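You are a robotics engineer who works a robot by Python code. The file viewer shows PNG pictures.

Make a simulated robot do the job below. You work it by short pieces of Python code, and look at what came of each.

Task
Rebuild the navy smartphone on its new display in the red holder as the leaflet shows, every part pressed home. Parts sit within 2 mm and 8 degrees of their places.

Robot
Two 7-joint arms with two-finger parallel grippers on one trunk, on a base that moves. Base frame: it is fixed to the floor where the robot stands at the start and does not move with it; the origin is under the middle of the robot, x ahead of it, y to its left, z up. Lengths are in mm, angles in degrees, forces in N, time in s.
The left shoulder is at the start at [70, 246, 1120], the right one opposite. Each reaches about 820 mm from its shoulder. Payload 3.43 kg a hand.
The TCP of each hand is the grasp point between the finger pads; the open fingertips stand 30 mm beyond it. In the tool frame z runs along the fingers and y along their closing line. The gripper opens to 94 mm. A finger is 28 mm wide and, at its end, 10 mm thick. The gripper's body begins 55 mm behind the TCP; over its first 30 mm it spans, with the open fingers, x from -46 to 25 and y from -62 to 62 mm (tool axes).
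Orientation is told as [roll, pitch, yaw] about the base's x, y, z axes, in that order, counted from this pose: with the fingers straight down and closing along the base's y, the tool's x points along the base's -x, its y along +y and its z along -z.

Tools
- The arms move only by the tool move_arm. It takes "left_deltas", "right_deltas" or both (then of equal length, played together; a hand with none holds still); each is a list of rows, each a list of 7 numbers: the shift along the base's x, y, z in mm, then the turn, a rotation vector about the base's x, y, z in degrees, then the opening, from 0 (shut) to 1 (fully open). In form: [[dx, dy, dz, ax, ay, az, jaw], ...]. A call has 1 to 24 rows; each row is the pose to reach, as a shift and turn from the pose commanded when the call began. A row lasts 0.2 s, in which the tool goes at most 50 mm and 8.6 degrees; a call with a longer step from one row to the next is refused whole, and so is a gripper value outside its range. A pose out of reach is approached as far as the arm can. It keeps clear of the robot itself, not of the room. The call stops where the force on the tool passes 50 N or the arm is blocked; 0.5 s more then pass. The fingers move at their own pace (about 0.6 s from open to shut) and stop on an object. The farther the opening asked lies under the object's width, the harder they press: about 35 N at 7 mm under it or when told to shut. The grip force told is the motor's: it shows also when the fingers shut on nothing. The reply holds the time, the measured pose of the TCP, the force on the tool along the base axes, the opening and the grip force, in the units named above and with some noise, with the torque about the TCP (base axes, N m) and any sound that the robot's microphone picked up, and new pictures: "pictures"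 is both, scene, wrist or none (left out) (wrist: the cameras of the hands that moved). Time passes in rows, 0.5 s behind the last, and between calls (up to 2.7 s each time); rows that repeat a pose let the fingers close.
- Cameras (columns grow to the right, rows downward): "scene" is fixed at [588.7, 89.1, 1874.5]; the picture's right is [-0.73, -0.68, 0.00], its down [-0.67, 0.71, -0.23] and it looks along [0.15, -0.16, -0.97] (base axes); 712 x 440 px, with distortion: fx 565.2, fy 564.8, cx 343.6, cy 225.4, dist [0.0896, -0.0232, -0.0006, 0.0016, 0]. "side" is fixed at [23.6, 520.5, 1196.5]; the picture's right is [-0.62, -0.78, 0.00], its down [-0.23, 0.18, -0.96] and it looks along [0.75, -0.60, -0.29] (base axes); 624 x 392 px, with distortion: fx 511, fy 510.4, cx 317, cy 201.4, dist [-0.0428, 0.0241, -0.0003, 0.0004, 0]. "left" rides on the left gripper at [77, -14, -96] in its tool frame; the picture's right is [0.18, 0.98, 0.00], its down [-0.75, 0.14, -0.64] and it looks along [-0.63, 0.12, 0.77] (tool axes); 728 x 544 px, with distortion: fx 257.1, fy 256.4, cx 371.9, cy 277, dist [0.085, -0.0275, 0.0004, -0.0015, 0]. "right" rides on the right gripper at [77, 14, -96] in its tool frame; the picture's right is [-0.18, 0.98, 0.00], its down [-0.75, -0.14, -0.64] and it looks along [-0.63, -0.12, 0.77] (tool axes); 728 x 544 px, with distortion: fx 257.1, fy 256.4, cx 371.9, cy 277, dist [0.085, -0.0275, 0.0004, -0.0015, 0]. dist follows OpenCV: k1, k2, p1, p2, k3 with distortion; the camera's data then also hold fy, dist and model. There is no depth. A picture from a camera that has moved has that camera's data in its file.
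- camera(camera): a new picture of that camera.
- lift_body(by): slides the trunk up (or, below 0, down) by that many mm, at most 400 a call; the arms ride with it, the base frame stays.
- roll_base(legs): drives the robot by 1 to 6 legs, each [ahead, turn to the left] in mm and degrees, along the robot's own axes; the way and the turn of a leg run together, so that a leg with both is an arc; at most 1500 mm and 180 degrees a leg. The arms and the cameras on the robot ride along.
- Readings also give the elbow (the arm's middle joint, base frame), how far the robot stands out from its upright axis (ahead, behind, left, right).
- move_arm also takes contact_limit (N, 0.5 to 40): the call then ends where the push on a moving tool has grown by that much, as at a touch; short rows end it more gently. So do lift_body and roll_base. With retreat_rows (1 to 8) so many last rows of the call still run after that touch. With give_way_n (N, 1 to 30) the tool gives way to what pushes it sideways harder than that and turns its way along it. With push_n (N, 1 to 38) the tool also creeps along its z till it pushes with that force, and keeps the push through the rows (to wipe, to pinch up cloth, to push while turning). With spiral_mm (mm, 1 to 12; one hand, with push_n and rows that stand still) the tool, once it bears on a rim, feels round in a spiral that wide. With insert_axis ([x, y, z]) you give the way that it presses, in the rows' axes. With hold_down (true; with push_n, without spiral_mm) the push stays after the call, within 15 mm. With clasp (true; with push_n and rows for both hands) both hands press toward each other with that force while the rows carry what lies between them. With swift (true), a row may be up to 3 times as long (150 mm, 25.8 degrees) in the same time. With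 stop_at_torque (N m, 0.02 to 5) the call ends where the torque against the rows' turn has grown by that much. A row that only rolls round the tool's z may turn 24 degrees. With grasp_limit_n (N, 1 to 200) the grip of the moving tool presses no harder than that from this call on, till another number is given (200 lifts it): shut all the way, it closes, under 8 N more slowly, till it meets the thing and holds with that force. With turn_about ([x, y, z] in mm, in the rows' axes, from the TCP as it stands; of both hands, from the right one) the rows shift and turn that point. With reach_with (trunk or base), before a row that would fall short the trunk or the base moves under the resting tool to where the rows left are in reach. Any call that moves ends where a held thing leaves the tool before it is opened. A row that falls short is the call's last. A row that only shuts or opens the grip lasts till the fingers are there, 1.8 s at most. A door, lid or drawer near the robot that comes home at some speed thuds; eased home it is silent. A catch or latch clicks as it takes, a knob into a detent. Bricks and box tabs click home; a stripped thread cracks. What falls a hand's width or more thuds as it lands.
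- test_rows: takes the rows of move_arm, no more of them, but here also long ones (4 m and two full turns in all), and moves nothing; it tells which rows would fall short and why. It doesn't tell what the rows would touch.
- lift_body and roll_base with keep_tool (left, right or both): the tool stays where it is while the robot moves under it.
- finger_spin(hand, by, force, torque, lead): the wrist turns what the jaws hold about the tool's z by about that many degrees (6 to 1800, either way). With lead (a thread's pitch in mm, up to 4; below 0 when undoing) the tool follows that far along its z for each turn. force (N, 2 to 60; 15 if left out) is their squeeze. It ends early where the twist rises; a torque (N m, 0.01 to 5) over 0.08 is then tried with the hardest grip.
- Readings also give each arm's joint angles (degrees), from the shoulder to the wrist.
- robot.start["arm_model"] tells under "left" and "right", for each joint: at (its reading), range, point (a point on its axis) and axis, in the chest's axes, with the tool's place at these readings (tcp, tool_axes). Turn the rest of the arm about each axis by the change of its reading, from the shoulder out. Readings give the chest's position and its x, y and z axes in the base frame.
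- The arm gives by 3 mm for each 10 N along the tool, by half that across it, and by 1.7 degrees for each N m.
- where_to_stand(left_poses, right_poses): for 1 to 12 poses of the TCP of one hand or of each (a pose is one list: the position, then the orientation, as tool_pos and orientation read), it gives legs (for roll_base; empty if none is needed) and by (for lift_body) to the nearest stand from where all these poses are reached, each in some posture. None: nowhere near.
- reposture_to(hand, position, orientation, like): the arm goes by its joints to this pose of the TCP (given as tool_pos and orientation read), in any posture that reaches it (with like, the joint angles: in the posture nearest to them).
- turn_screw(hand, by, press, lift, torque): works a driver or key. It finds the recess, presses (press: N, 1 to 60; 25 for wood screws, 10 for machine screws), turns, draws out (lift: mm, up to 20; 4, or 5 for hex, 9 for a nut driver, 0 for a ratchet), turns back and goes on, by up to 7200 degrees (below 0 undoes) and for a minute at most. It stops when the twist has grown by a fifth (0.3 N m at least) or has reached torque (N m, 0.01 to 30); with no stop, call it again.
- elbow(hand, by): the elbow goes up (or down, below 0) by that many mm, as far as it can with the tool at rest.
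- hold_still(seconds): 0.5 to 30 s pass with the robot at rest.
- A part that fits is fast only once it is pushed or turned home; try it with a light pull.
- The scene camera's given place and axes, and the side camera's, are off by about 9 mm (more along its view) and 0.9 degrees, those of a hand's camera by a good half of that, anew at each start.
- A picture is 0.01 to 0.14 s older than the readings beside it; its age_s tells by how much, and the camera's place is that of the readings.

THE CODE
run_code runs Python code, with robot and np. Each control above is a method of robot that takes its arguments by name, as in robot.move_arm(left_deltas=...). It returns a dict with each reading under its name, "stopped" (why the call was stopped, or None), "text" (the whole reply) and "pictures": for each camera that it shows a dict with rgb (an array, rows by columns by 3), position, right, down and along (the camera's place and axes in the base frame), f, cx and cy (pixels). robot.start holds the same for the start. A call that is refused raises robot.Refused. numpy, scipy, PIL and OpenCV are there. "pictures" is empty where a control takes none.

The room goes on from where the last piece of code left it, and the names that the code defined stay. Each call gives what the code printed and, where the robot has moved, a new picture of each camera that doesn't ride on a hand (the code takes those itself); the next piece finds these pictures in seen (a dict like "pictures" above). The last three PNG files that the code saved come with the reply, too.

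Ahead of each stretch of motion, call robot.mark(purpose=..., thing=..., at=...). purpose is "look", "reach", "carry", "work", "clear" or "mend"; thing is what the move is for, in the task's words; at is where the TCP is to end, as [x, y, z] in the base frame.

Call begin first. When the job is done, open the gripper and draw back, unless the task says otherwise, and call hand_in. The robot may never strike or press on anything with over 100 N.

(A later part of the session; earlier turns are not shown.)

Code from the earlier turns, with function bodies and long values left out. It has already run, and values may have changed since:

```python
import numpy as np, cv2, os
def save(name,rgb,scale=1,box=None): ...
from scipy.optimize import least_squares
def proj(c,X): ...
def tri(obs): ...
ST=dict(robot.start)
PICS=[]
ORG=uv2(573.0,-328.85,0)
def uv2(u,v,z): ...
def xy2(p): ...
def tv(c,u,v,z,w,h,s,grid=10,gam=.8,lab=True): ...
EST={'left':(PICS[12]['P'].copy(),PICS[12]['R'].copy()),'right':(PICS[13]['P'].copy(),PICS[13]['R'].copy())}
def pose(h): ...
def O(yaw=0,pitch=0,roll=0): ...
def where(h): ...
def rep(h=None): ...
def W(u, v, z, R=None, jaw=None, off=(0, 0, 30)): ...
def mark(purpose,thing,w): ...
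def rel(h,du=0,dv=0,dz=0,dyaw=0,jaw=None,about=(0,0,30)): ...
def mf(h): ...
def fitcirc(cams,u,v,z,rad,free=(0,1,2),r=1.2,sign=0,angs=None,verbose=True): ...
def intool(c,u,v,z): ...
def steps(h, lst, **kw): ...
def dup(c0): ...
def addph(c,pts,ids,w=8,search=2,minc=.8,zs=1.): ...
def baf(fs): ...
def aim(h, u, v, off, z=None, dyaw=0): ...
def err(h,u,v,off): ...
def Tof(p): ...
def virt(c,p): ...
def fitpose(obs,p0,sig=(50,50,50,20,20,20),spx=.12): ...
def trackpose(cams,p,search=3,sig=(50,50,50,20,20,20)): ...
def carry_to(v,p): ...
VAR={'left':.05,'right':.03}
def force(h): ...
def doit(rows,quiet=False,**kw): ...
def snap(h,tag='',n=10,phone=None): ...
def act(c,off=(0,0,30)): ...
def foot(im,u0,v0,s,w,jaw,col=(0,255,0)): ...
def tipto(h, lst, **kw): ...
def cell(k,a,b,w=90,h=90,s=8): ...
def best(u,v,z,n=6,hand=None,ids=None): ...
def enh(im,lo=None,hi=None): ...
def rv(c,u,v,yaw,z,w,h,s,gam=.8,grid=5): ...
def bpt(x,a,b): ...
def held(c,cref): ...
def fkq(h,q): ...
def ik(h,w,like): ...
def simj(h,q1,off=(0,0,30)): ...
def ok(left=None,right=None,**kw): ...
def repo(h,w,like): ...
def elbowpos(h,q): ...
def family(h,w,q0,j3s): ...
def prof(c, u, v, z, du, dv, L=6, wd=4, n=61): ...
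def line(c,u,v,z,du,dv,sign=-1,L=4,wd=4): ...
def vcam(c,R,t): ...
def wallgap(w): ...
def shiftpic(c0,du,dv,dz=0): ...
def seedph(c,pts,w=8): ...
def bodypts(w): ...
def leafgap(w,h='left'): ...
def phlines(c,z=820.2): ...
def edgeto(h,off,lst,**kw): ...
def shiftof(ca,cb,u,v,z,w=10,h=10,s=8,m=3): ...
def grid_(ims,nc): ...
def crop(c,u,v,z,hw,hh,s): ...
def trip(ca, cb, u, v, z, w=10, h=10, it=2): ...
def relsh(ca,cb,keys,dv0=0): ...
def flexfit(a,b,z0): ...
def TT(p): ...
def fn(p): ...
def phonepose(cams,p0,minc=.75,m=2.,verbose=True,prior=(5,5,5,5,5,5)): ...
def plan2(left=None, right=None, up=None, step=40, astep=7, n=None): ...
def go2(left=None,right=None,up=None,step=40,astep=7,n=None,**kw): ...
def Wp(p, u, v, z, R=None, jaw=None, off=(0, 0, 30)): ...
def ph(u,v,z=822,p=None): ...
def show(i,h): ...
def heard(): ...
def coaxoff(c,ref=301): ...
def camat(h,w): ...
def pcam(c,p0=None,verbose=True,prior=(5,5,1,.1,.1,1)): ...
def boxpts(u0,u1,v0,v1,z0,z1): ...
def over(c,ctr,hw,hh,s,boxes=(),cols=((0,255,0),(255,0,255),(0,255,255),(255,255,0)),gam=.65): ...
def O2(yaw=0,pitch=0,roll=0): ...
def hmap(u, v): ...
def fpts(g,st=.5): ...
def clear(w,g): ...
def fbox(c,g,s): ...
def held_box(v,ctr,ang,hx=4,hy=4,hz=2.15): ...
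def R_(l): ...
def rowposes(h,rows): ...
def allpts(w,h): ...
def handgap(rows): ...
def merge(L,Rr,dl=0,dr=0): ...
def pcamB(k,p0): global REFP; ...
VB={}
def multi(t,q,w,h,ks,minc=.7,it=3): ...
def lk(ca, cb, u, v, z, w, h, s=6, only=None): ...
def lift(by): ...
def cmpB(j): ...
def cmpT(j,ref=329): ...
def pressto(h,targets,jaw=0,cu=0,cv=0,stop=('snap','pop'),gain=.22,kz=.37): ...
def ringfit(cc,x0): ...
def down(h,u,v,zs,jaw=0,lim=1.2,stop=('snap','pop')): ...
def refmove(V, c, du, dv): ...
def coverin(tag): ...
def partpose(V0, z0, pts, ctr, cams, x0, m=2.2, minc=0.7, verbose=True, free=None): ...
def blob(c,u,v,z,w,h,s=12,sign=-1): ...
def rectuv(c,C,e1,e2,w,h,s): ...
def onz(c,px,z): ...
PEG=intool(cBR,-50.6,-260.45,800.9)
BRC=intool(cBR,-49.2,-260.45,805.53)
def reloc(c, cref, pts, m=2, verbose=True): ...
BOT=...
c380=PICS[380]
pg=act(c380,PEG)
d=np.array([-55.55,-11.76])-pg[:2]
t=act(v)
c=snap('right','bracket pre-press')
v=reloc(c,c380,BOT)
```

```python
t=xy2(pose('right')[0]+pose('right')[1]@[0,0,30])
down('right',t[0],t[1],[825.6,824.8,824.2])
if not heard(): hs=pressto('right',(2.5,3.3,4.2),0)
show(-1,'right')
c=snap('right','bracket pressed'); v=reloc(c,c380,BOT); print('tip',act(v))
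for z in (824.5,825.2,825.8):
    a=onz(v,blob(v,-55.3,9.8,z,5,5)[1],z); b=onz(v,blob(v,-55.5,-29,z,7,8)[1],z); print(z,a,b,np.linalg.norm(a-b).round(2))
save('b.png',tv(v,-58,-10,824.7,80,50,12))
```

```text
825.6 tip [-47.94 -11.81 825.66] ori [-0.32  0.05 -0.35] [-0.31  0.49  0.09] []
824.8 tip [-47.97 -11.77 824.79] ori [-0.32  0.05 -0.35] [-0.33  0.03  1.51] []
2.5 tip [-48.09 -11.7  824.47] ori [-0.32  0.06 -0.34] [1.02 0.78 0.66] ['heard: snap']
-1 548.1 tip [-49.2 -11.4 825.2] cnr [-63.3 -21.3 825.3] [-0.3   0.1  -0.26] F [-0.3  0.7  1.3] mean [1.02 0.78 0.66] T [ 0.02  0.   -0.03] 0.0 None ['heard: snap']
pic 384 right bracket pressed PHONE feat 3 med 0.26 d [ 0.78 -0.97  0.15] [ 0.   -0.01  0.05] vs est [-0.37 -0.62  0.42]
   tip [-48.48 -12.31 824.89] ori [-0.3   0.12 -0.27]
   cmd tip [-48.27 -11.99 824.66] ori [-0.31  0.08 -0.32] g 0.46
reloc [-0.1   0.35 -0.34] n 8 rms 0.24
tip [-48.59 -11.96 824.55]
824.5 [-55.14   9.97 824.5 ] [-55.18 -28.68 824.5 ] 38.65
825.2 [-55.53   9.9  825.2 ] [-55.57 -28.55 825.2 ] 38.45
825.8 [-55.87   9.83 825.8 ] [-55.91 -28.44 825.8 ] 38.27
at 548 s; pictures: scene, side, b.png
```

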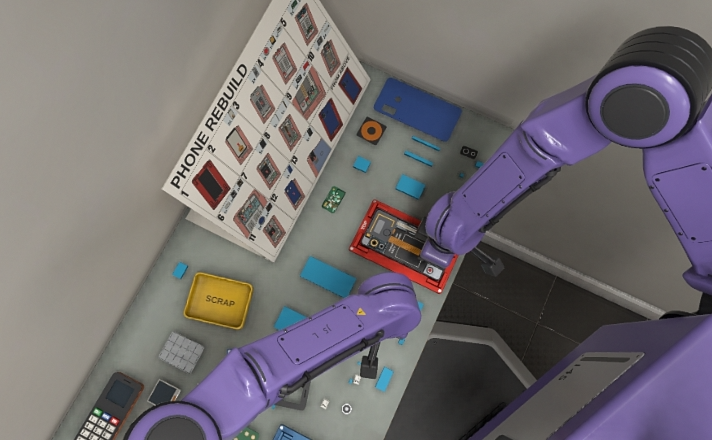

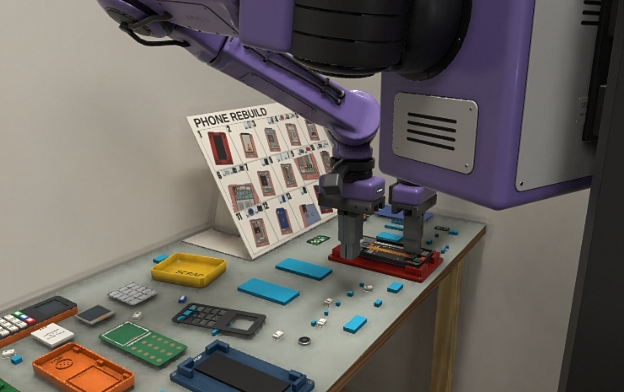

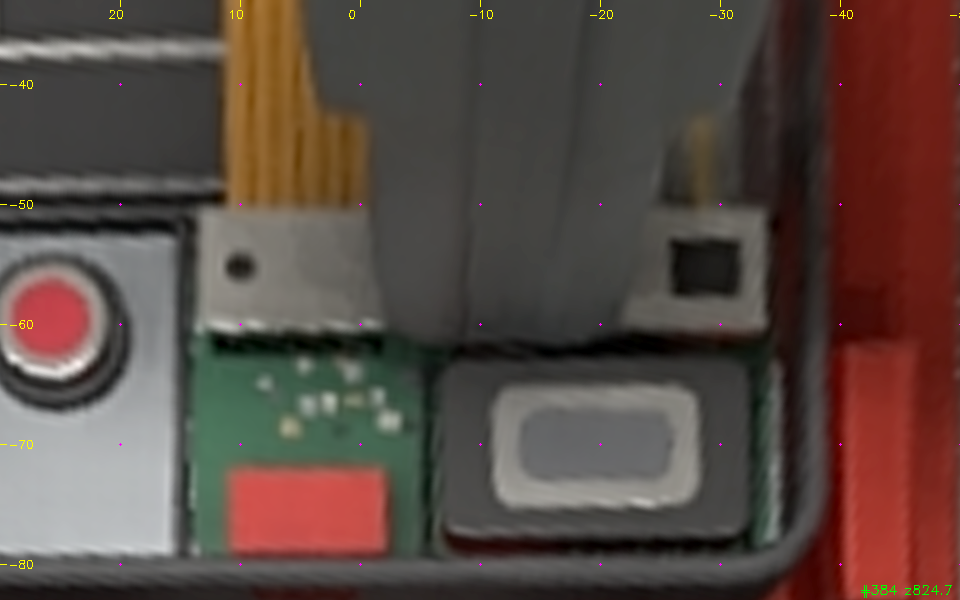

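```python
print(best(-78,-110.8,803,14))
ks=[376,380,384,349,348,311]
save('a.png',grid_([tv(k,-78,-108,803,50,30,12,gam=.7,grid=5) for k in ks],3))
save('b.png',grid_([tv(k,-78,-108,807,50,30,12,gam=.7,grid=5) for k in ks],3))
```

```text
[(139, 349, 'right', [318, 158], 'seal pinched'), (146, 348, 'right', [315, 149], 'over seal 2'), (155, 272, 'right', [321, 143], 'over seal'), (155, 278, 'right', [307, 34], 'around askew phone'), (155, 279, 'right', [307, 34], 'phone gripped 2'), (160, 311, 'right', [122, 101], 'coax pressed 4'), (164, 309, 'right', [123, 98], 'over coax middle'), (164, 334, 'right', [154, 136], 'coax pressed 6'), (164, 337, 'right', [152, 135], 'coax pressed 7'), (165, 326, 'right', [152, 134], 'coax pressed 5'), (165, 338, 'right', [152, 135], 'coax eased'), (166, 274, 'right', [321, 134], 'phone askew'), (167, 299, 'right', [237, 195], 'rim released'), (168, 193, 'right', [157, 139], 'coax pressed')]
at 548 s; pictures: a.png, b.png
```

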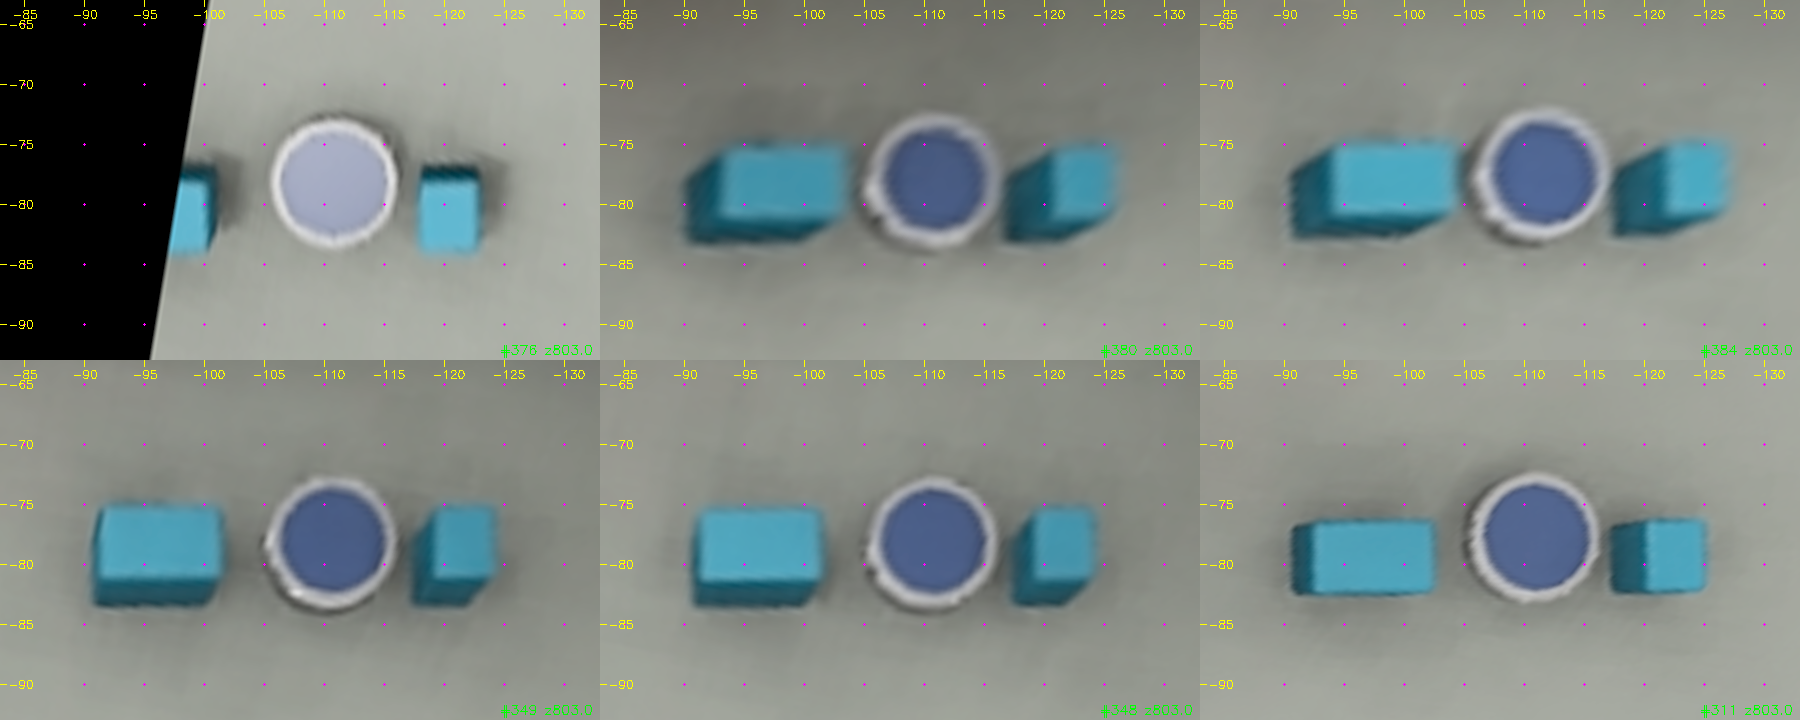

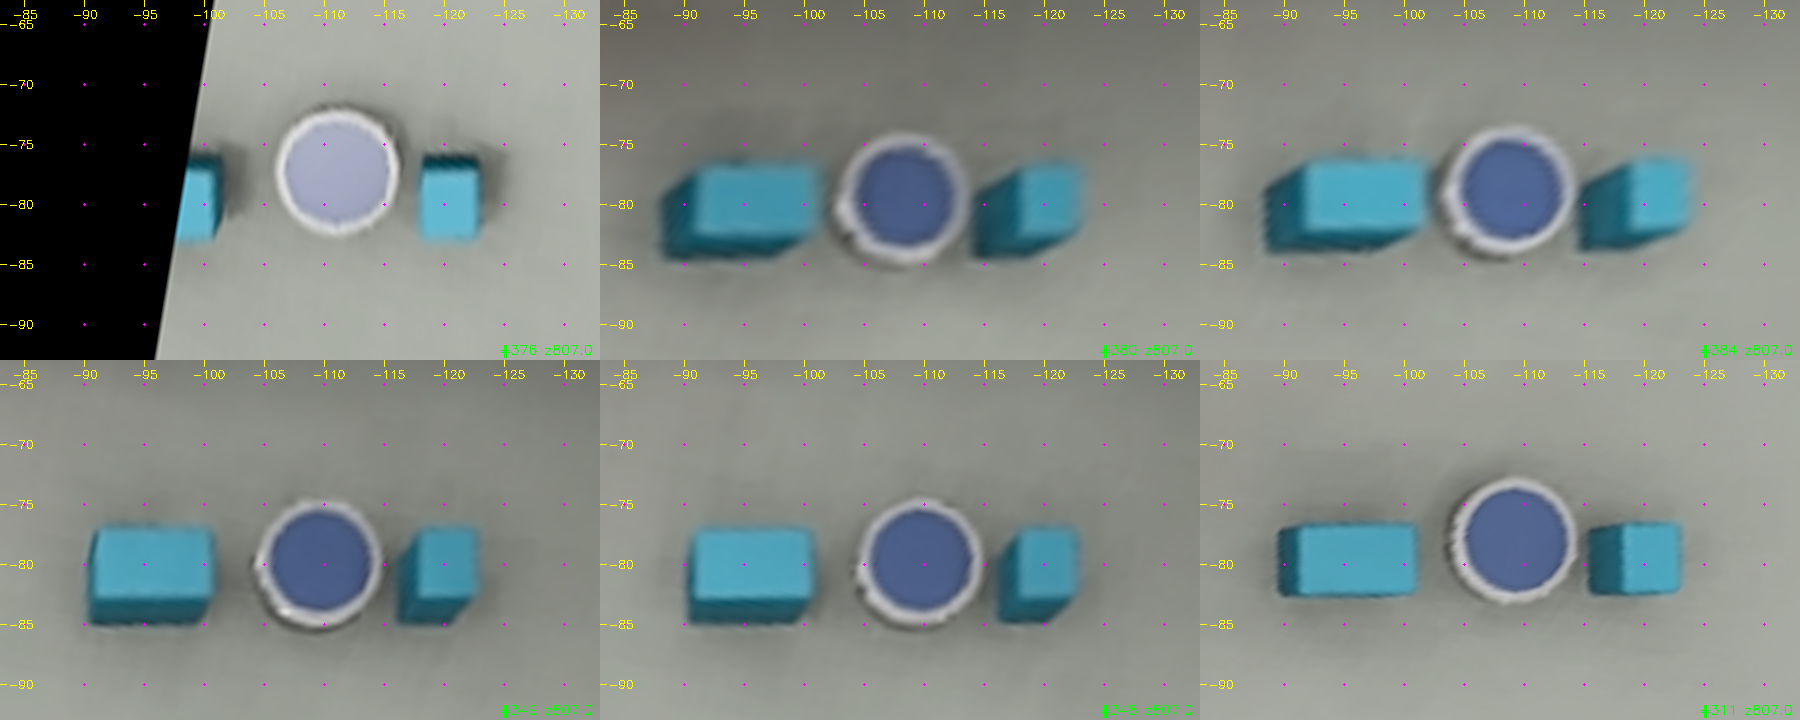

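```python
mark('clear','metal bracket',rel('right',0,0,14))
r=steps('right',[(0,0,z,0) for z in (.4,.9,1.6,4,9,14)],quiet=True); print(heard(),where('right'))
wS=W(-79.5,-110.8,800.6,O(90),17)
mark('reach','fingerprint sensor',wS)
rows=plan2(right=[W(-70,-85,842,O(70),17),W(-79.5,-110.8,826,O(90),17),W(-79.5,-110.8,810.5,O(90),17)],astep=8); print(len(rows['right_deltas']),handgap(rows)); t=robot.test_rows(**rows)['text']; print(t)
print([xy2(w[0]+w[1]@[0,0,30]).round().tolist() for w in rowposes('right',rows)])
if 'every row' in t and not any('pop' in h for h in heard()):
    r=doit(rows); c=snap('right','over sensor'); print(heard())
    save('a.png',c['rgb'],2); save('b.png',np.hstack([tv(c,-78,-108,803,50,40,14,gam=.7,grid=5),tv(c,-78,-108,807,50,40,14,gam=.7,grid=5)]))
```

```text
[] tip [-48.3  -11.96 838.64] ori [-0.31  0.07 -0.31]
14 [53, 56, 63, 71, 73, 78, 88, 100, 114, 129, 148, 160, 168, 170]
every row is in reach
[[-49.0, -14.0, 839.0], [-51.0, -21.0, 839.0], [-53.0, -29.0, 839.0], [-56.0, -37.0, 840.0], [-58.0, -45.0, 840.0], [-60.0, -53.0, 841.0], [-63.0, -60.0, 841.0], [-65.0, -68.0, 841.0], [-67.0, -76.0, 842.0], [-70.0, -84.0, 842.0], [-73.0, -93.0, 837.0], [-77.0, -103.0, 831.0], [-80.0, -111.0, 822.0], [-80.0, -111.0, 810.0]]
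right tip [ -79.58 -110.71  810.66] ori [ 0.01 -0.05 90.03] | read tip [ -79.68 -110.48  810.78] F [ 0.4 -0.7 -0.5] T [0.01 0.01 0.  ] open 16.5 grip 0.0 q [115, 29, 22, 120, -86, -37, -28] elb [-208, -237, 1316]
  t 553.0 stopped: None chest z 1229.7 ["right joints allow a turn about the tool's z of: [340.0, -140.0]"]
pic 385 right over sensor table feat 25 med 0.10 d [-0.31 -0.31 -0.44] [-0.04  0.05  0.01] vs est [-0.24 -0.1  -0.52]
   tip [ -79.89 -110.65  810.14] ori [ 0.16 -0.35 90.25]
   cmd tip [ -79.82 -110.76  810.18] ori [ 0.06 -0.14 90.1 ] g 0.94
[]
at 553 s; pictures: scene, side, a.png, b.png
```

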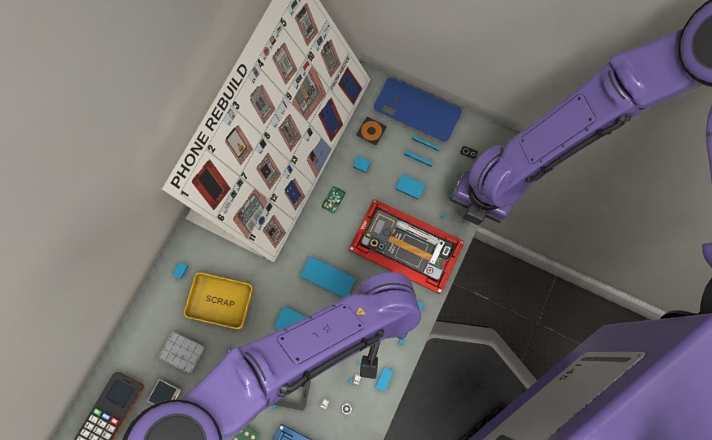

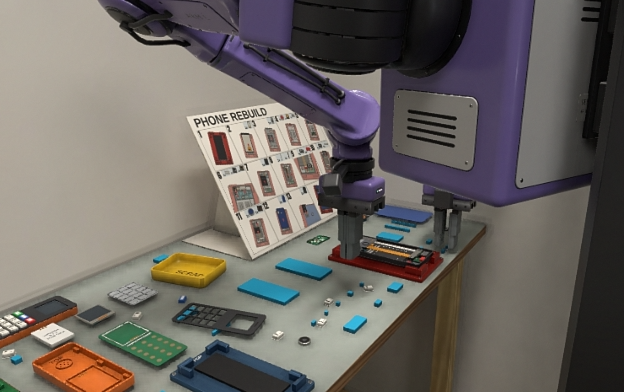

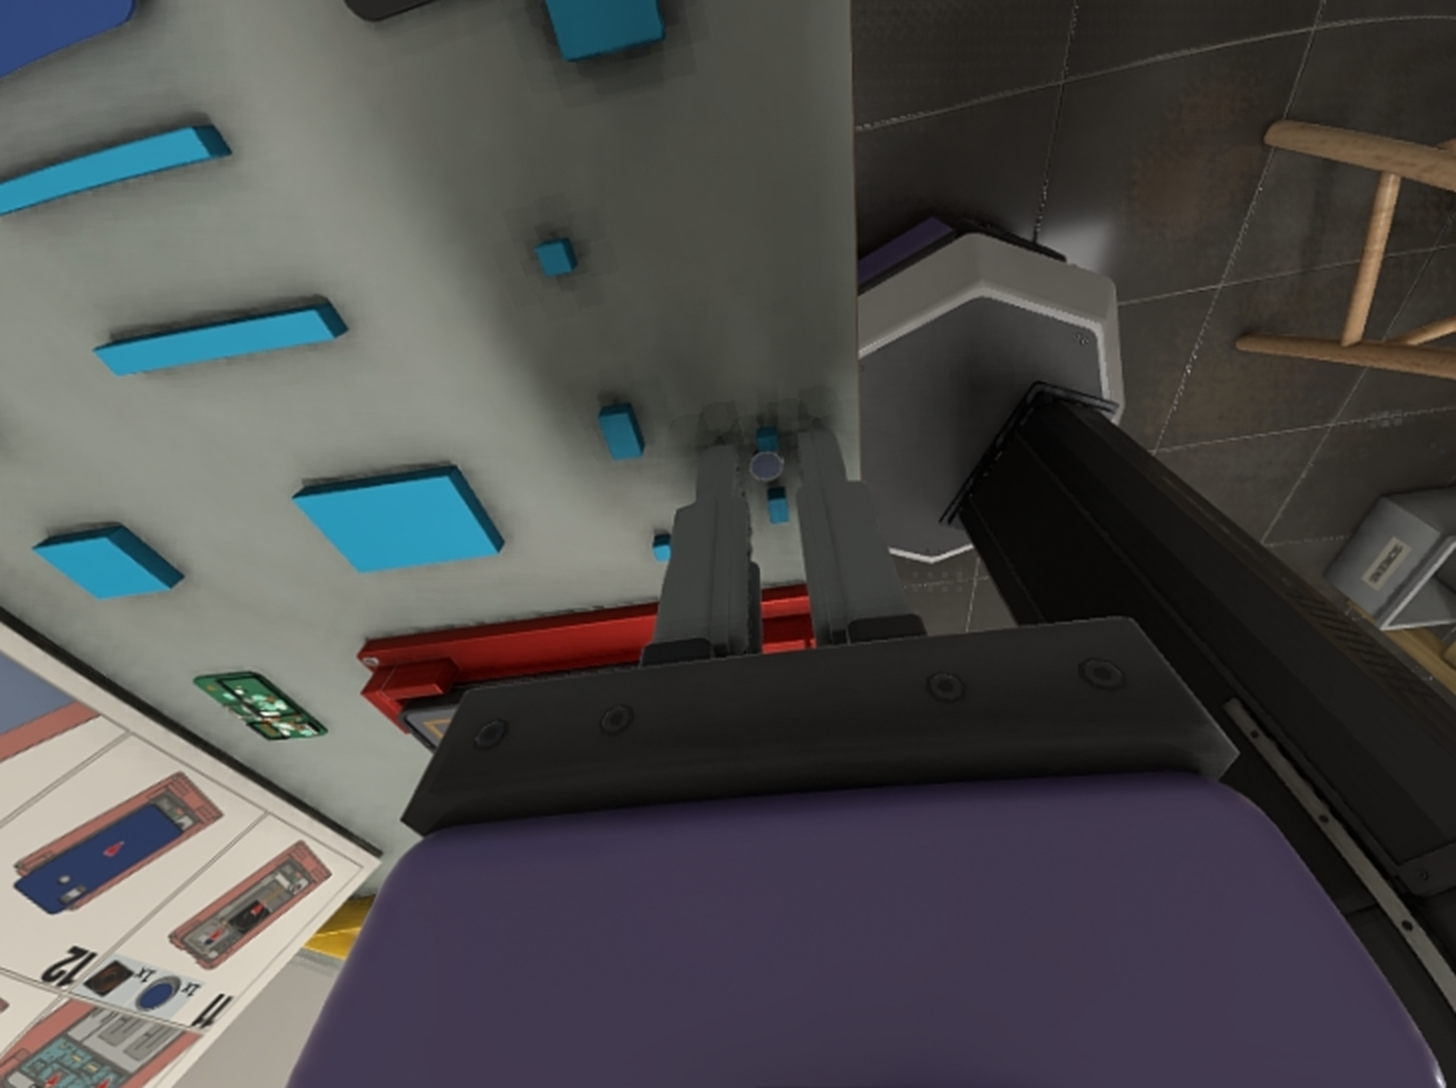

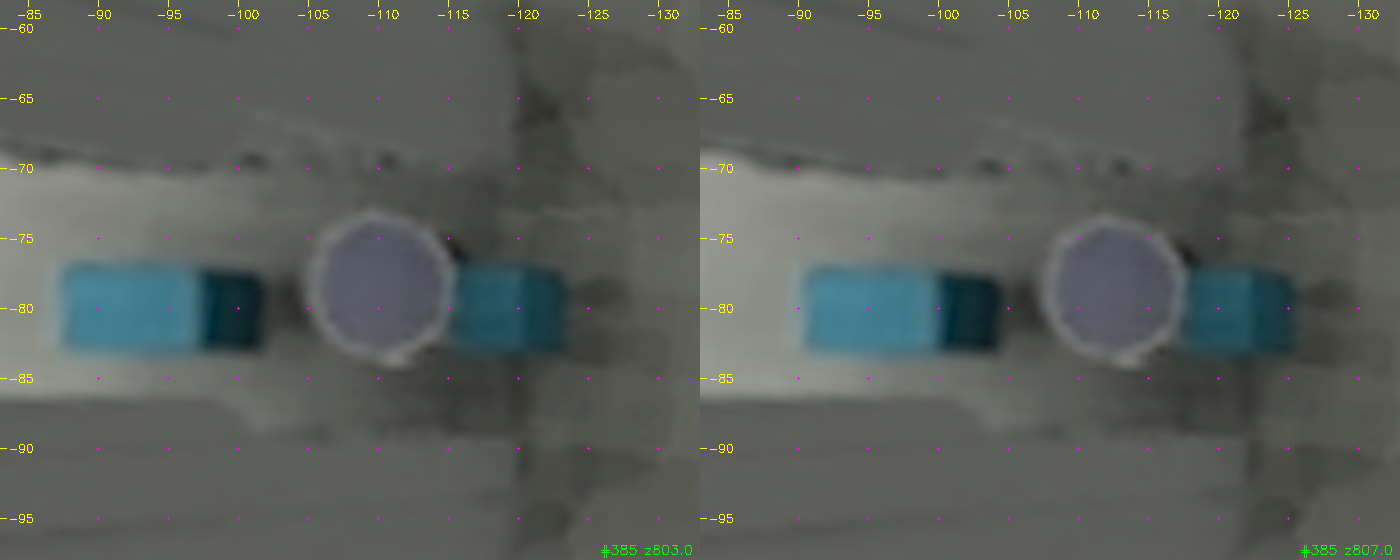

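```python
for k in (385,376,380,349,311,348):
    print(k,end=' '); fitcirc([k],-78.1,-110.6,803.3,4.35,r=.7,sign=1)
x=fitcirc([385,376,380,349,311,348],-78.1,-110.6,803.3,4.35,r=.7,sign=1,free=(0,1,2,3))
print(trip(PICS[385],PICS[349],-78.3,-110.2,803.3,12,12))
print(trip(PICS[385],PICS[380],-78.3,-110.2,803.3,12,12))
```

```text
385 circle u -78.52 v -110.42 D 8.62 z 803.30 rms 0.11 n 24
376 circle u -78.27 v -110.87 D 8.77 z 803.30 rms 0.06 n 24
380 circle u -78.09 v -110.68 D 8.62 z 803.30 rms 0.08 n 24
349 circle u -78.19 v -110.66 D 8.78 z 803.30 rms 0.05 n 24
311 circle u -77.79 v -110.92 D 8.83 z 803.30 rms 0.02 n 24
348 circle u -78.26 v -110.70 D 8.75 z 803.30 rms 0.03 n 24
circle u -78.23 v -110.69 D 8.71 z 803.42 rms 0.19 n 144
([-78.18, -110.31, 803.64], 0.5, 0.2)
([-78.09, -110.27, 803.56], 0.46, 0.2)
at 553 s; pictures: none, as the robot has not moved
```

```python
tipto('right',[(-79.5,-110.7,805.5,17),(-79.5,-110.7,801.8,17),(-79.5,-110.7,801.05,17)],quiet=True); rep('right')
c=snap('right','around sensor'); fitcirc([c],-78.3,-110.6,803.45,4.35,r=.7,sign=1)
save('b.png',tv(c,-78,-108,803.45,50,40,14,gam=.7,grid=5))
```

```text
right tip [ -79.47 -110.71  801.23] ori [ 0.06 -0.15 90.11] | read tip [ -79.13 -110.87  802.89] F [ 0.4 -0.3  0.7] T [ 0.01 -0.   -0.01] open 16.5 grip 0.1 q [114, 29, 22, 119, -87, -36, -27] elb [-203, -233, 1308]
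  t 553.8 stopped: None chest z 1229.7 ["right joints allow a turn about the tool's z of: [350.0, -140.0]"]
pic 386 right around sensor table feat 22 med 0.07 d [-0.01 -0.2  -0.41] [-0.    0.06 -0.02] vs est [ 0.5  -0.18  0.88]
   tip [ -79.01 -110.83  802.1 ] ori [ 0.14 -0.28 90.2 ]
   cmd tip [ -79.23 -110.78  801.66] ori [ 0.09 -0.19 90.14] g 0.49
circle u -78.49 v -110.75 D 8.85 z 803.45 rms 0.13 n 24
at 554 s; pictures: scene, side, b.png
```

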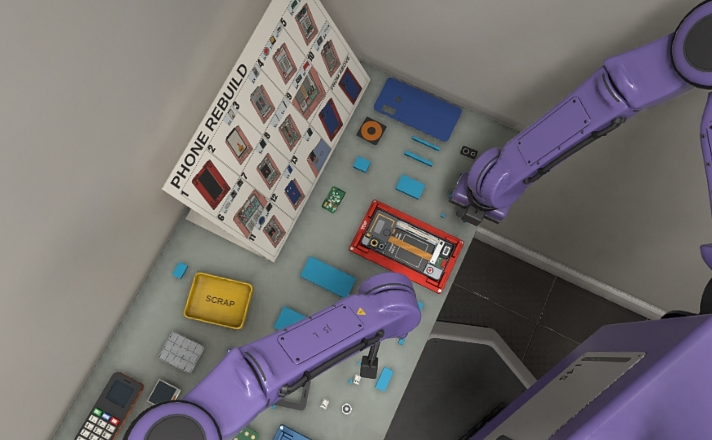

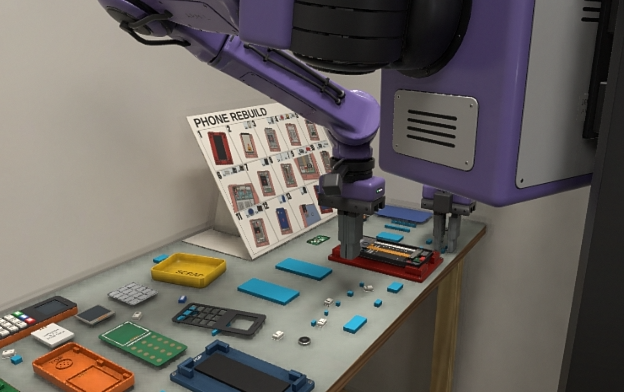

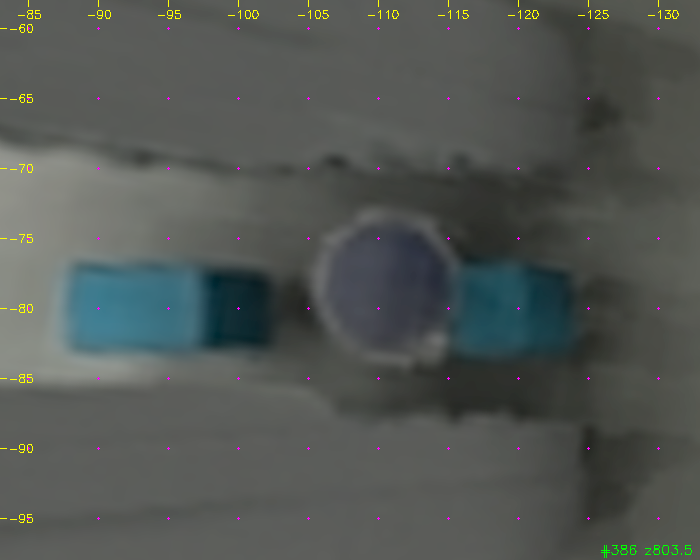

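```python
steps('right',[(-.4,0,-.9,17)]*3,quiet=True); rep('right'); print(mf('right'))
c=snap('right','around sensor 2'); fitcirc([c],-78.3,-110.6,803.45,4.35,r=.7,sign=1)
```

```text
right tip [ -79.62 -110.78  800.79] ori [ 0.09 -0.21 90.14] | read tip [ -79.28 -110.88  801.32] F [ 0.8  0.1 -0.4] T [0.02 0.02 0.01] open 16.5 grip 0.1 q [114, 29, 22, 118, -87, -36, -27] elb [-205, -235, 1307]
  t 554.5 stopped: None chest z 1229.7 ["right joints allow a turn about the tool's z of: [350.0, -140.0]"]
[-0.01  0.22 -0.85]
pic 387 right around sensor 2 table feat 22 med 0.09 d [-0.32 -0.09 -0.48] [-0.03  0.04  0.02] vs est [ 0.34 -0.06 -0.18]
   tip [ -79.3  -110.79  800.61] ori [ 0.13 -0.31 90.16]
   cmd tip [ -79.51 -110.79  800.72] ori [ 0.1  -0.24 90.15] g 0.34
circle u -78.49 v -110.42 D 8.75 z 803.45 rms 0.12 n 24
at 555 s; pictures: scene, side
```

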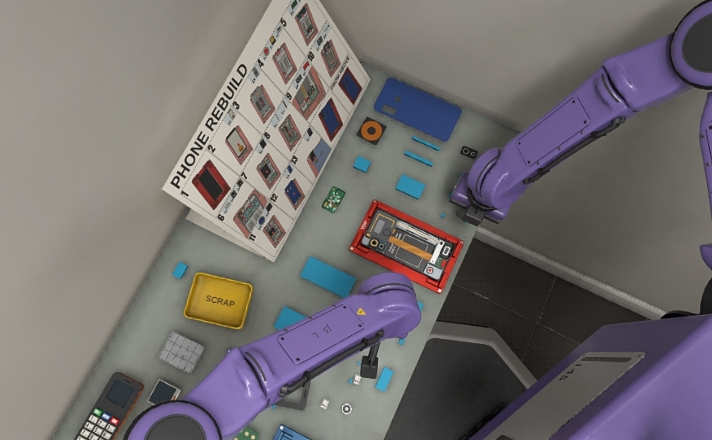

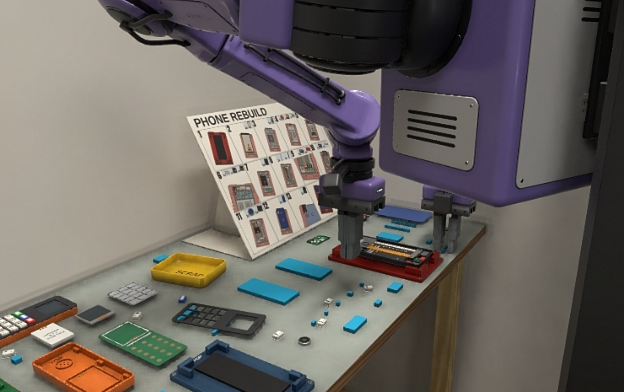

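```python
steps('right',[(0,0,0,0)]*2,quiet=True,grasp_limit_n=7); rep('right')
if ST['right_grip_force']<3:
    steps('right',[(0,0,0,0)]*2,quiet=True); rep('right')
c=snap('right','sensor pinched'); cFS=c; xs=fitcirc([c],-79.3,-110.6,803.45,4.35,r=.7,sign=1)
save('b.png',tv(c,-78,-108,803.45,50,40,14,gam=.7,grid=5))
```

```text
right tip [ -79.53 -110.78  800.74] ori [ 0.1  -0.26 90.16] | read tip [ -80.13 -110.75  801.22] F [ 1.4  0.4 -0.2] T [ 0.01 -0.    0.01] open 9.6 grip 13.0 q [114, 29, 22, 119, -87, -36, -27] elb [-205, -235, 1307]
  t 555.7 stopped: None chest z 1229.7 ["right joints allow a turn about the tool's z of: [350.0, -140.0]"]
pic 388 right sensor pinched table feat 21 med 0.09 d [-0.08 -0.51 -0.55] [-0.03  0.05 -0.02] vs est [-0.48 -0.36 -0.46]
   tip [ -80.03 -111.11  800.28] ori [ 0.14 -0.32 90.19]
   cmd tip [ -79.66 -110.87  800.62] ori [ 0.11 -0.28 90.17] g 0.26
circle u -80.20 v -110.90 D 8.70 z 803.45 rms 0.17 n 24
at 556 s; pictures: scene, side, b.png
```

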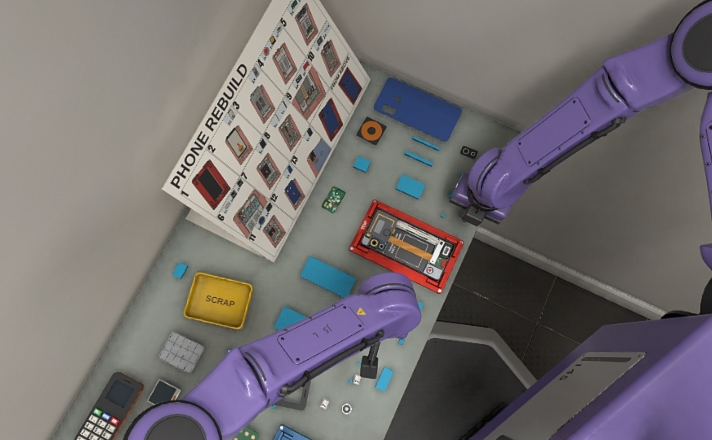

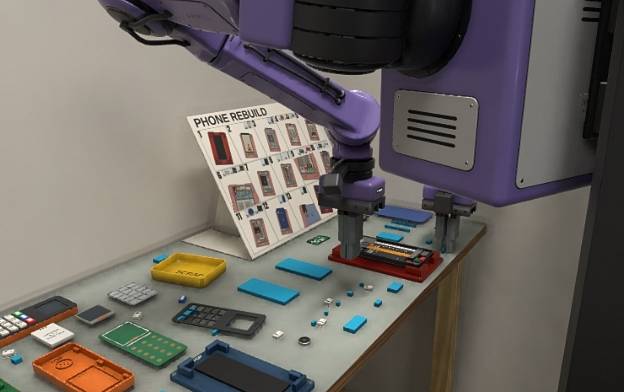

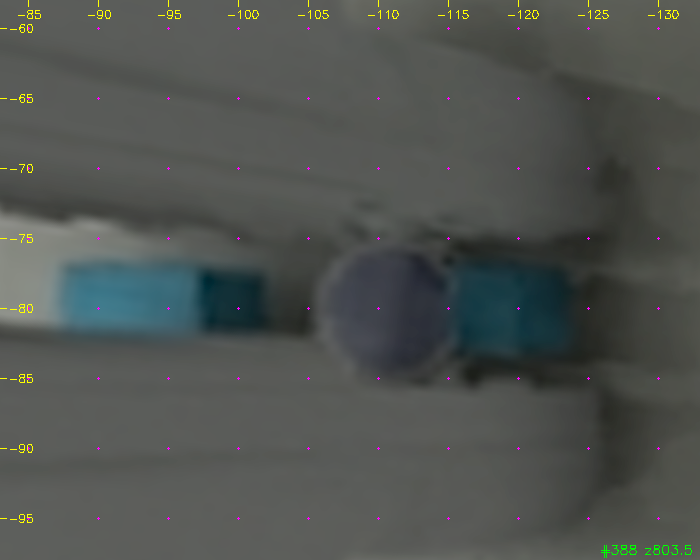

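```python
FS=intool(cFS,-80.2,-110.9,803.45); print(FS)
wb=W(43.7,-2.3,839,O(90),0,off=FS)
rows=plan2(right=[W(-62,-95,840,O(90),0),wb],up={'right':16},astep=8); print(len(rows['right_deltas']),handgap(rows)); t=robot.test_rows(**rows)['text']; print(t)
print([xy2(w[0]+w[1]@FS).round().tolist() for w in rowposes('right',rows)])
if 'every row' in t and min(handgap(rows))>25:
    mark('carry','fingerprint sensor',W(43.7,-2.3,828,O(90),0,off=FS))
    r=doit(rows); print(heard()); c=snap('right','sensor over ring')
    H=held(c,cFS); fitcirc([H],-80.2,-110.9,803.45,4.35,r=.7,sign=1)
    save('a.png',c['rgb'],2); save('b.png',tv(c,44,-5,825.7,60,50,14,gam=.7,grid=5))
```

```text
[-0.22  0.17 26.83]
9 [171, 170, 169, 162, 144, 114, 88, 71, 61]
every row is in reach
[[-80.0, -111.0, 810.0], [-80.0, -111.0, 817.0], [-80.0, -111.0, 820.0], [-73.0, -105.0, 828.0], [-52.0, -86.0, 843.0], [-22.0, -60.0, 842.0], [8.0, -34.0, 840.0], [34.0, -10.0, 839.0], [44.0, -2.0, 839.0]]
right tip [ 43.82  -2.43 835.85] ori [ 0.01  0.04 90.03] | read tip [ 43.62  -2.19 835.93] F [-0.4  0.3  0.7] T [0.06 0.03 0.03] open 9.6 grip 13.6 q [108, 9, 40, 100, -61, -49, -28] elb [-128, -156, 1300]
  t 558.0 stopped: None chest z 1229.4 ["right joints allow a turn about the tool's z of: [180.0, -150.0]"]
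[]
pic 389 right sensor over ring PHONE feat 3 med 0.18 d [ 0.55 -0.29 -0.47] [ 0.   -0.02  0.12] vs est [ 0.8   0.16 -0.69]
   tip [ 44.62  -2.42 835.17] ori [ 0.01  0.31 90.3 ]
   cmd tip [ 44.49  -2.35 835.28] ori [ 0.01  0.12 90.11] g 0.84
circle u -80.04 v -111.03 D 9.93 z 803.45 rms 0.17 n 24
at 558 s; pictures: scene, side, a.png, b.png
```

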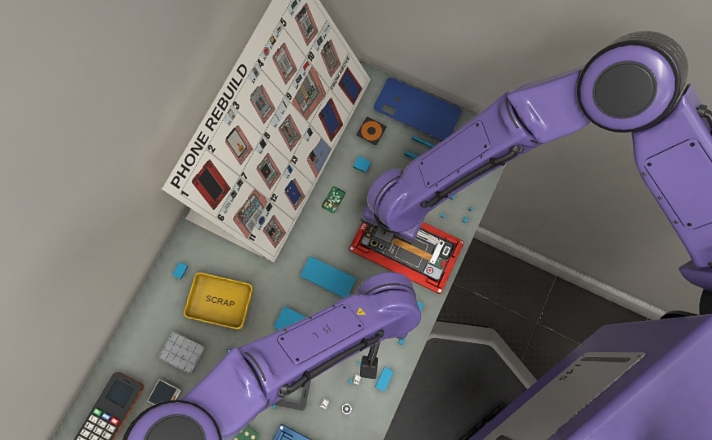

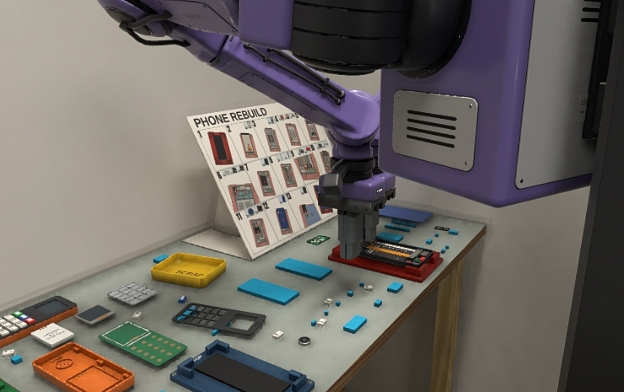

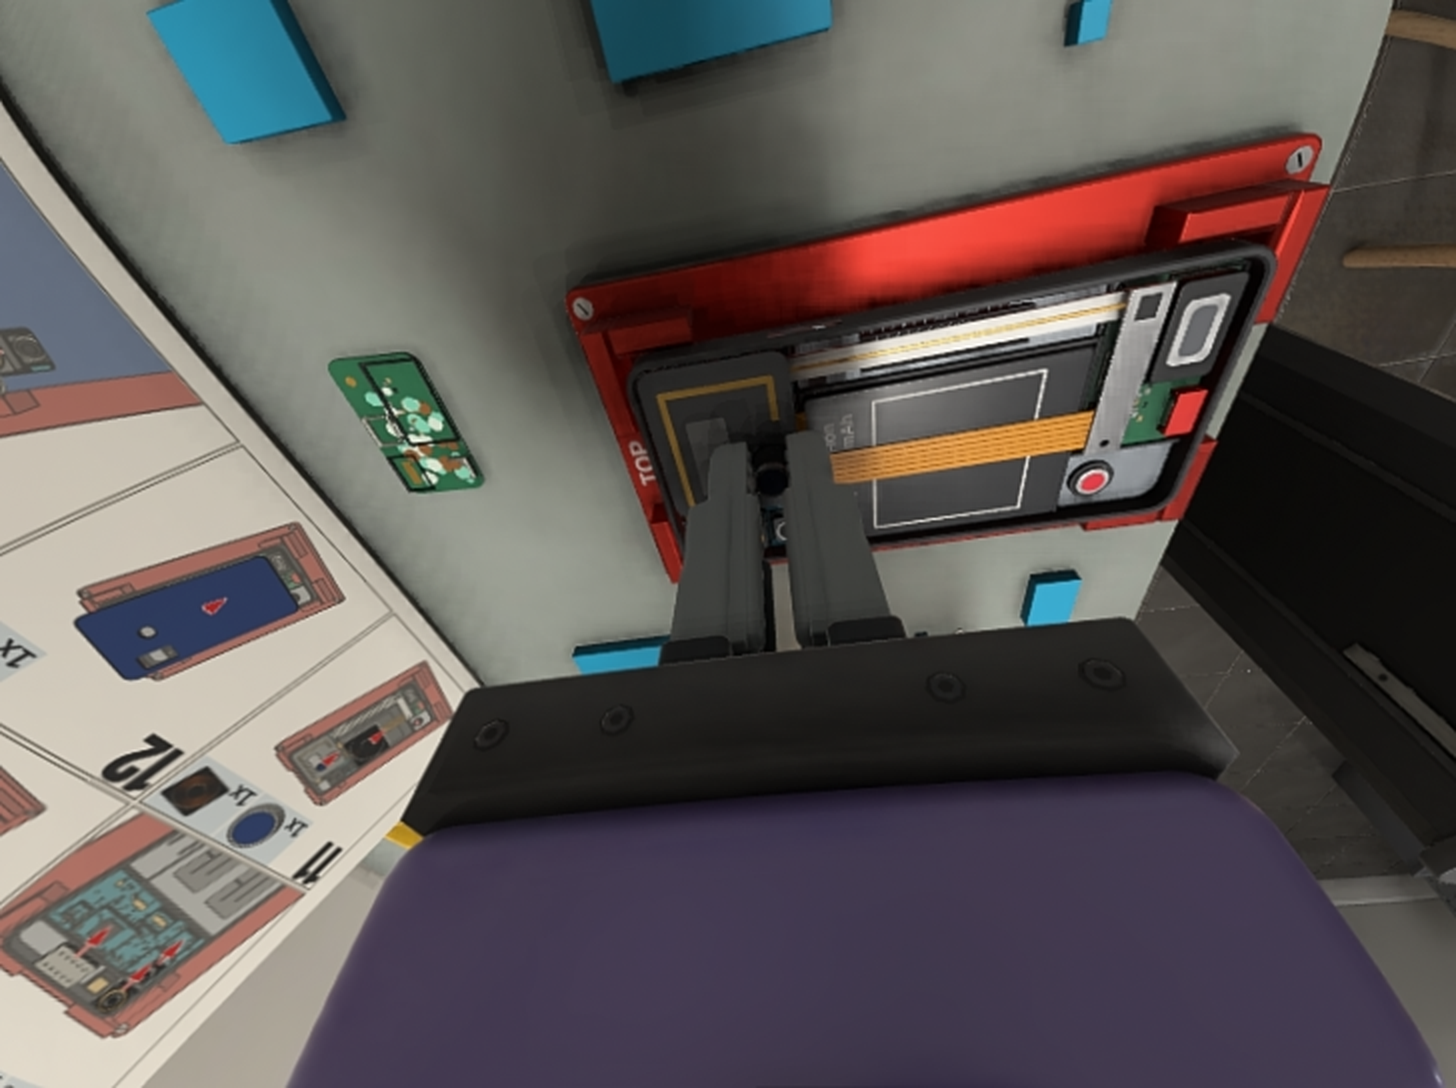

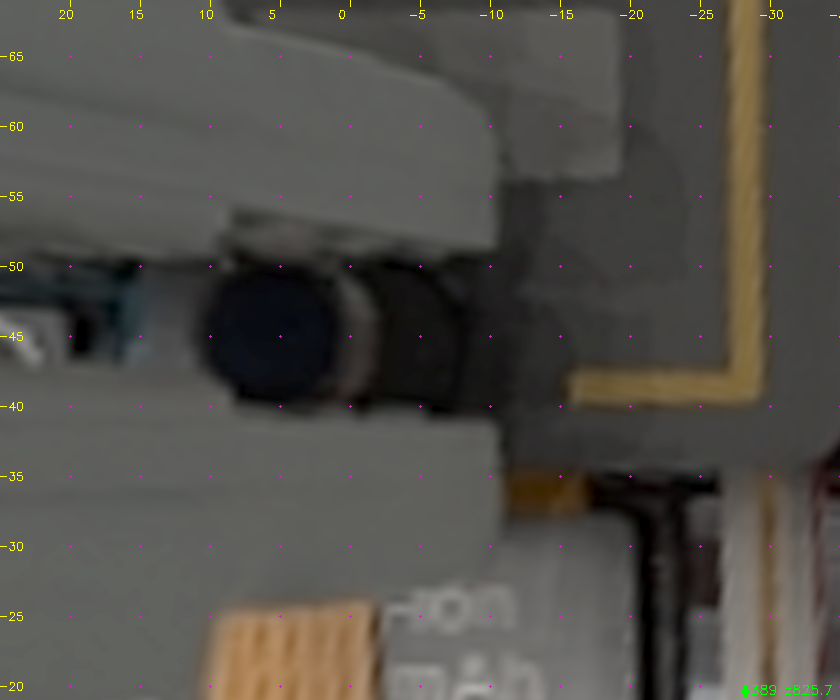

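```python
V,p=pcamB(389,[0.7,-0.5,822.0,0,0,-.3]); VB[389]=V; print('tip',act(V),'FS',act(V,FS))
for q in ((40.5,-27.5,6,6),(40.5,-15.5,5,5),(72.3,-27.5,6,6),(55.5,-18.5,6,6),(72.3,-10,8,5)):
    print(q,trip(VB[375],V,q[0],q[1],825.2,q[2],q[3]), shiftof(VB[375],V,q[0],q[1],825.2,q[2],q[3]))
for k,z in ((375,825.2),(374,825.2),(373,826.5)):
    print(k,xy2(VB[k]['position']).round(0))
    fitcirc([VB[k]],43.6,-1.2,z,7.0,r=.6,sign=1); fitcirc([VB[k]],43.6,-1.2,z,5.9,r=.6,sign=-1)
save('a.png',np.hstack([tv(VB[k],43.5,-1,825.2,22,22,28,gam=.5,grid=5) for k in (375,374,389)]))
print('bracket',onz(V,blob(V,-56,10,825,5,5)[1],825), [xy2(tri([(V,blob(V,u_,v_,825,w_,h_)[1]),(PICS[384],blob(PICS[384],u2,v2,825,w_,h_)[1])])[0]) for u_,v_,u2,v2,w_,h_ in ((-56,10,-55.4,9.9,5,5),(-56,-28.7,-55.4,-28.6,7,8))])
```

```text
phone [  1.02  -0.74 822.57  -0.     0.    -0.07] n 5 rms px 0.12 []
tip [ 43.6   -1.63 834.6 ] FS [ 43.43  -1.39 837.76]
(40.5, -27.5, 6, 6) ([40.49, -27.47, 825.28], 0.96, 0.0) [-0.01, 0.06, 0.96]
(40.5, -15.5, 5, 5) ([40.49, -15.42, 825.47], 0.91, 0.1) [-0.01, 0.21, 0.91]
(72.3, -27.5, 6, 6) ([72.4, -27.49, 825.06], 0.94, 0.0) [0.07, -0.04, 0.94]
(55.5, -18.5, 6, 6) ([55.14, -18.7, 825.54], 0.94, 0.2) [-0.3, -0.06, 0.94]
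(72.3, -10, 8, 5) ([74.24, -10.76, 818.72], 0.96, 2.0) [0.22, -3.0, 0.96]
375 [-30. -36. 991.]
circle u 43.48 v -1.19 D 14.28 z 825.20 rms 0.06 n 24
circle u 43.47 v -1.14 D 11.31 z 825.20 rms 0.07 n 24
374 [-24. -13. 959.]
circle u 43.61 v -1.35 D 14.31 z 825.20 rms 0.09 n 24
circle u 43.48 v -1.41 D 11.33 z 825.20 rms 0.07 n 24
373 [-24. -14. 964.]
circle u 43.93 v -1.41 D 14.53 z 826.50 rms 0.11 n 24
circle u 43.86 v -1.44 D 11.20 z 826.50 rms 0.10 n 24
bracket [-56.16  10.2  825.  ] [array([-55.59,   9.56, 825.89]), array([-55.68, -28.67, 826.05])]
at 558 s; pictures: a.png
```

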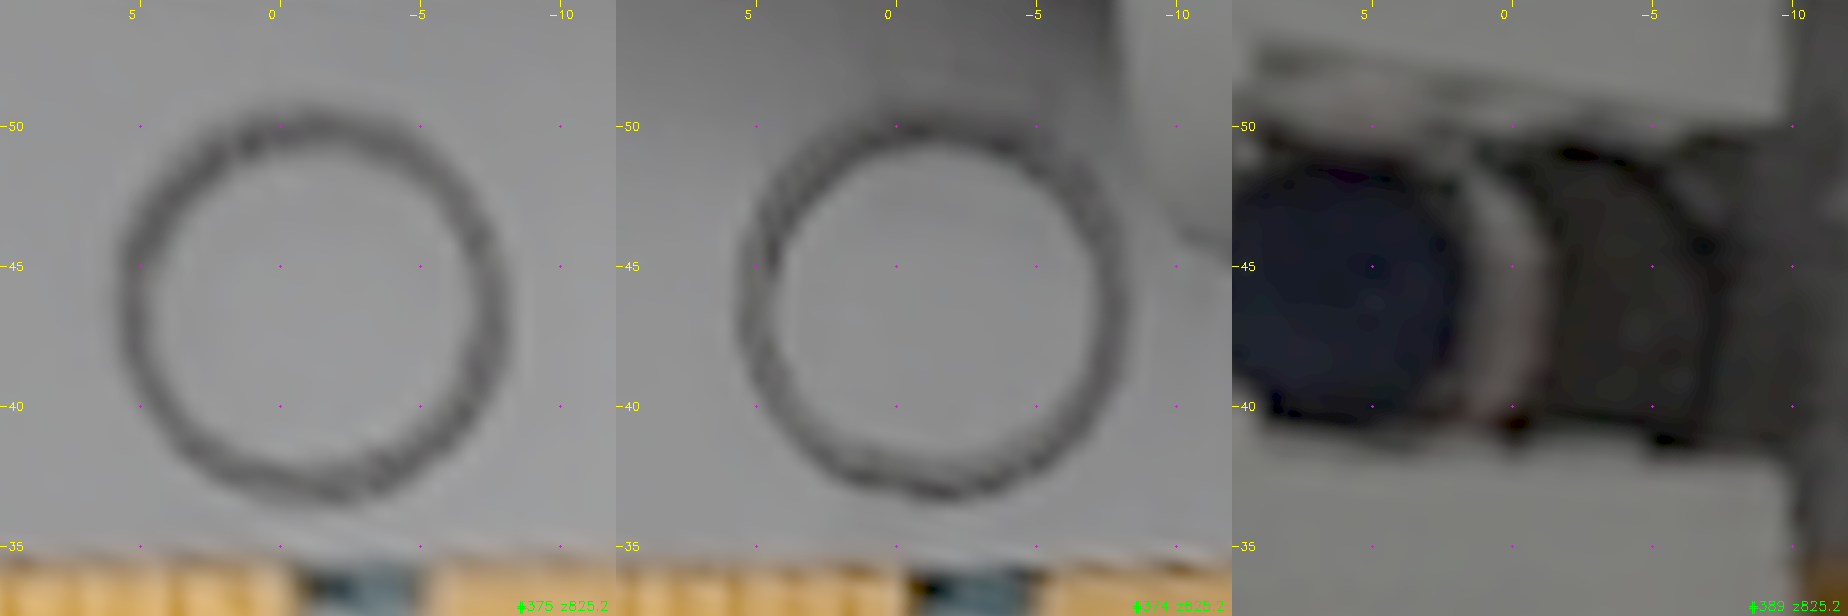

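```python
def sens(tag):
    c=snap('right',tag); V,p=pcamB(c['id'],[0.8,-0.6,822.2,0,0,-.1]); VB[c['id']]=V
    s=[shiftof(VB[375],V,q[0],q[1],825.3,q[2],q[3]) for q in ((40.5,-27.5,6,6),(72.3,-27.5,6,6))]
    print('tip',act(V),'FS',act(V,FS),s); save('b.png',tv(V,44,-5,827.8,50,40,16,gam=.55,grid=5)); return c,V
steps('right',[(-.1,.1,-4,0),(-.1,.1,-7,0),(-.1,.1,-7.8,0)],quiet=True); c,V=sens('sensor low')
```

```text
pic 390 right sensor low PHONE feat 3 med 0.11 d [ 0.82 -0.33 -0.42] [ 0.   -0.01  0.1 ] vs est [0.63 0.21 0.5 ]
   tip [ 45.09  -2.03 828.1 ] ori [-0.12  0.16 90.27]
   cmd tip [ 44.71  -2.13 827.83] ori [-0.04  0.14 90.16] g 0.46
phone [  1.1   -0.84 822.79  -0.01   0.    -0.11] n 5 rms px 0.12 []
tip [ 43.99  -1.11 827.31] FS [ 43.81  -0.88 830.48] [[0.02, 0.06, 0.96], [0.05, -0.03, 0.94]]
at 559 s; pictures: scene, side, b.png
```

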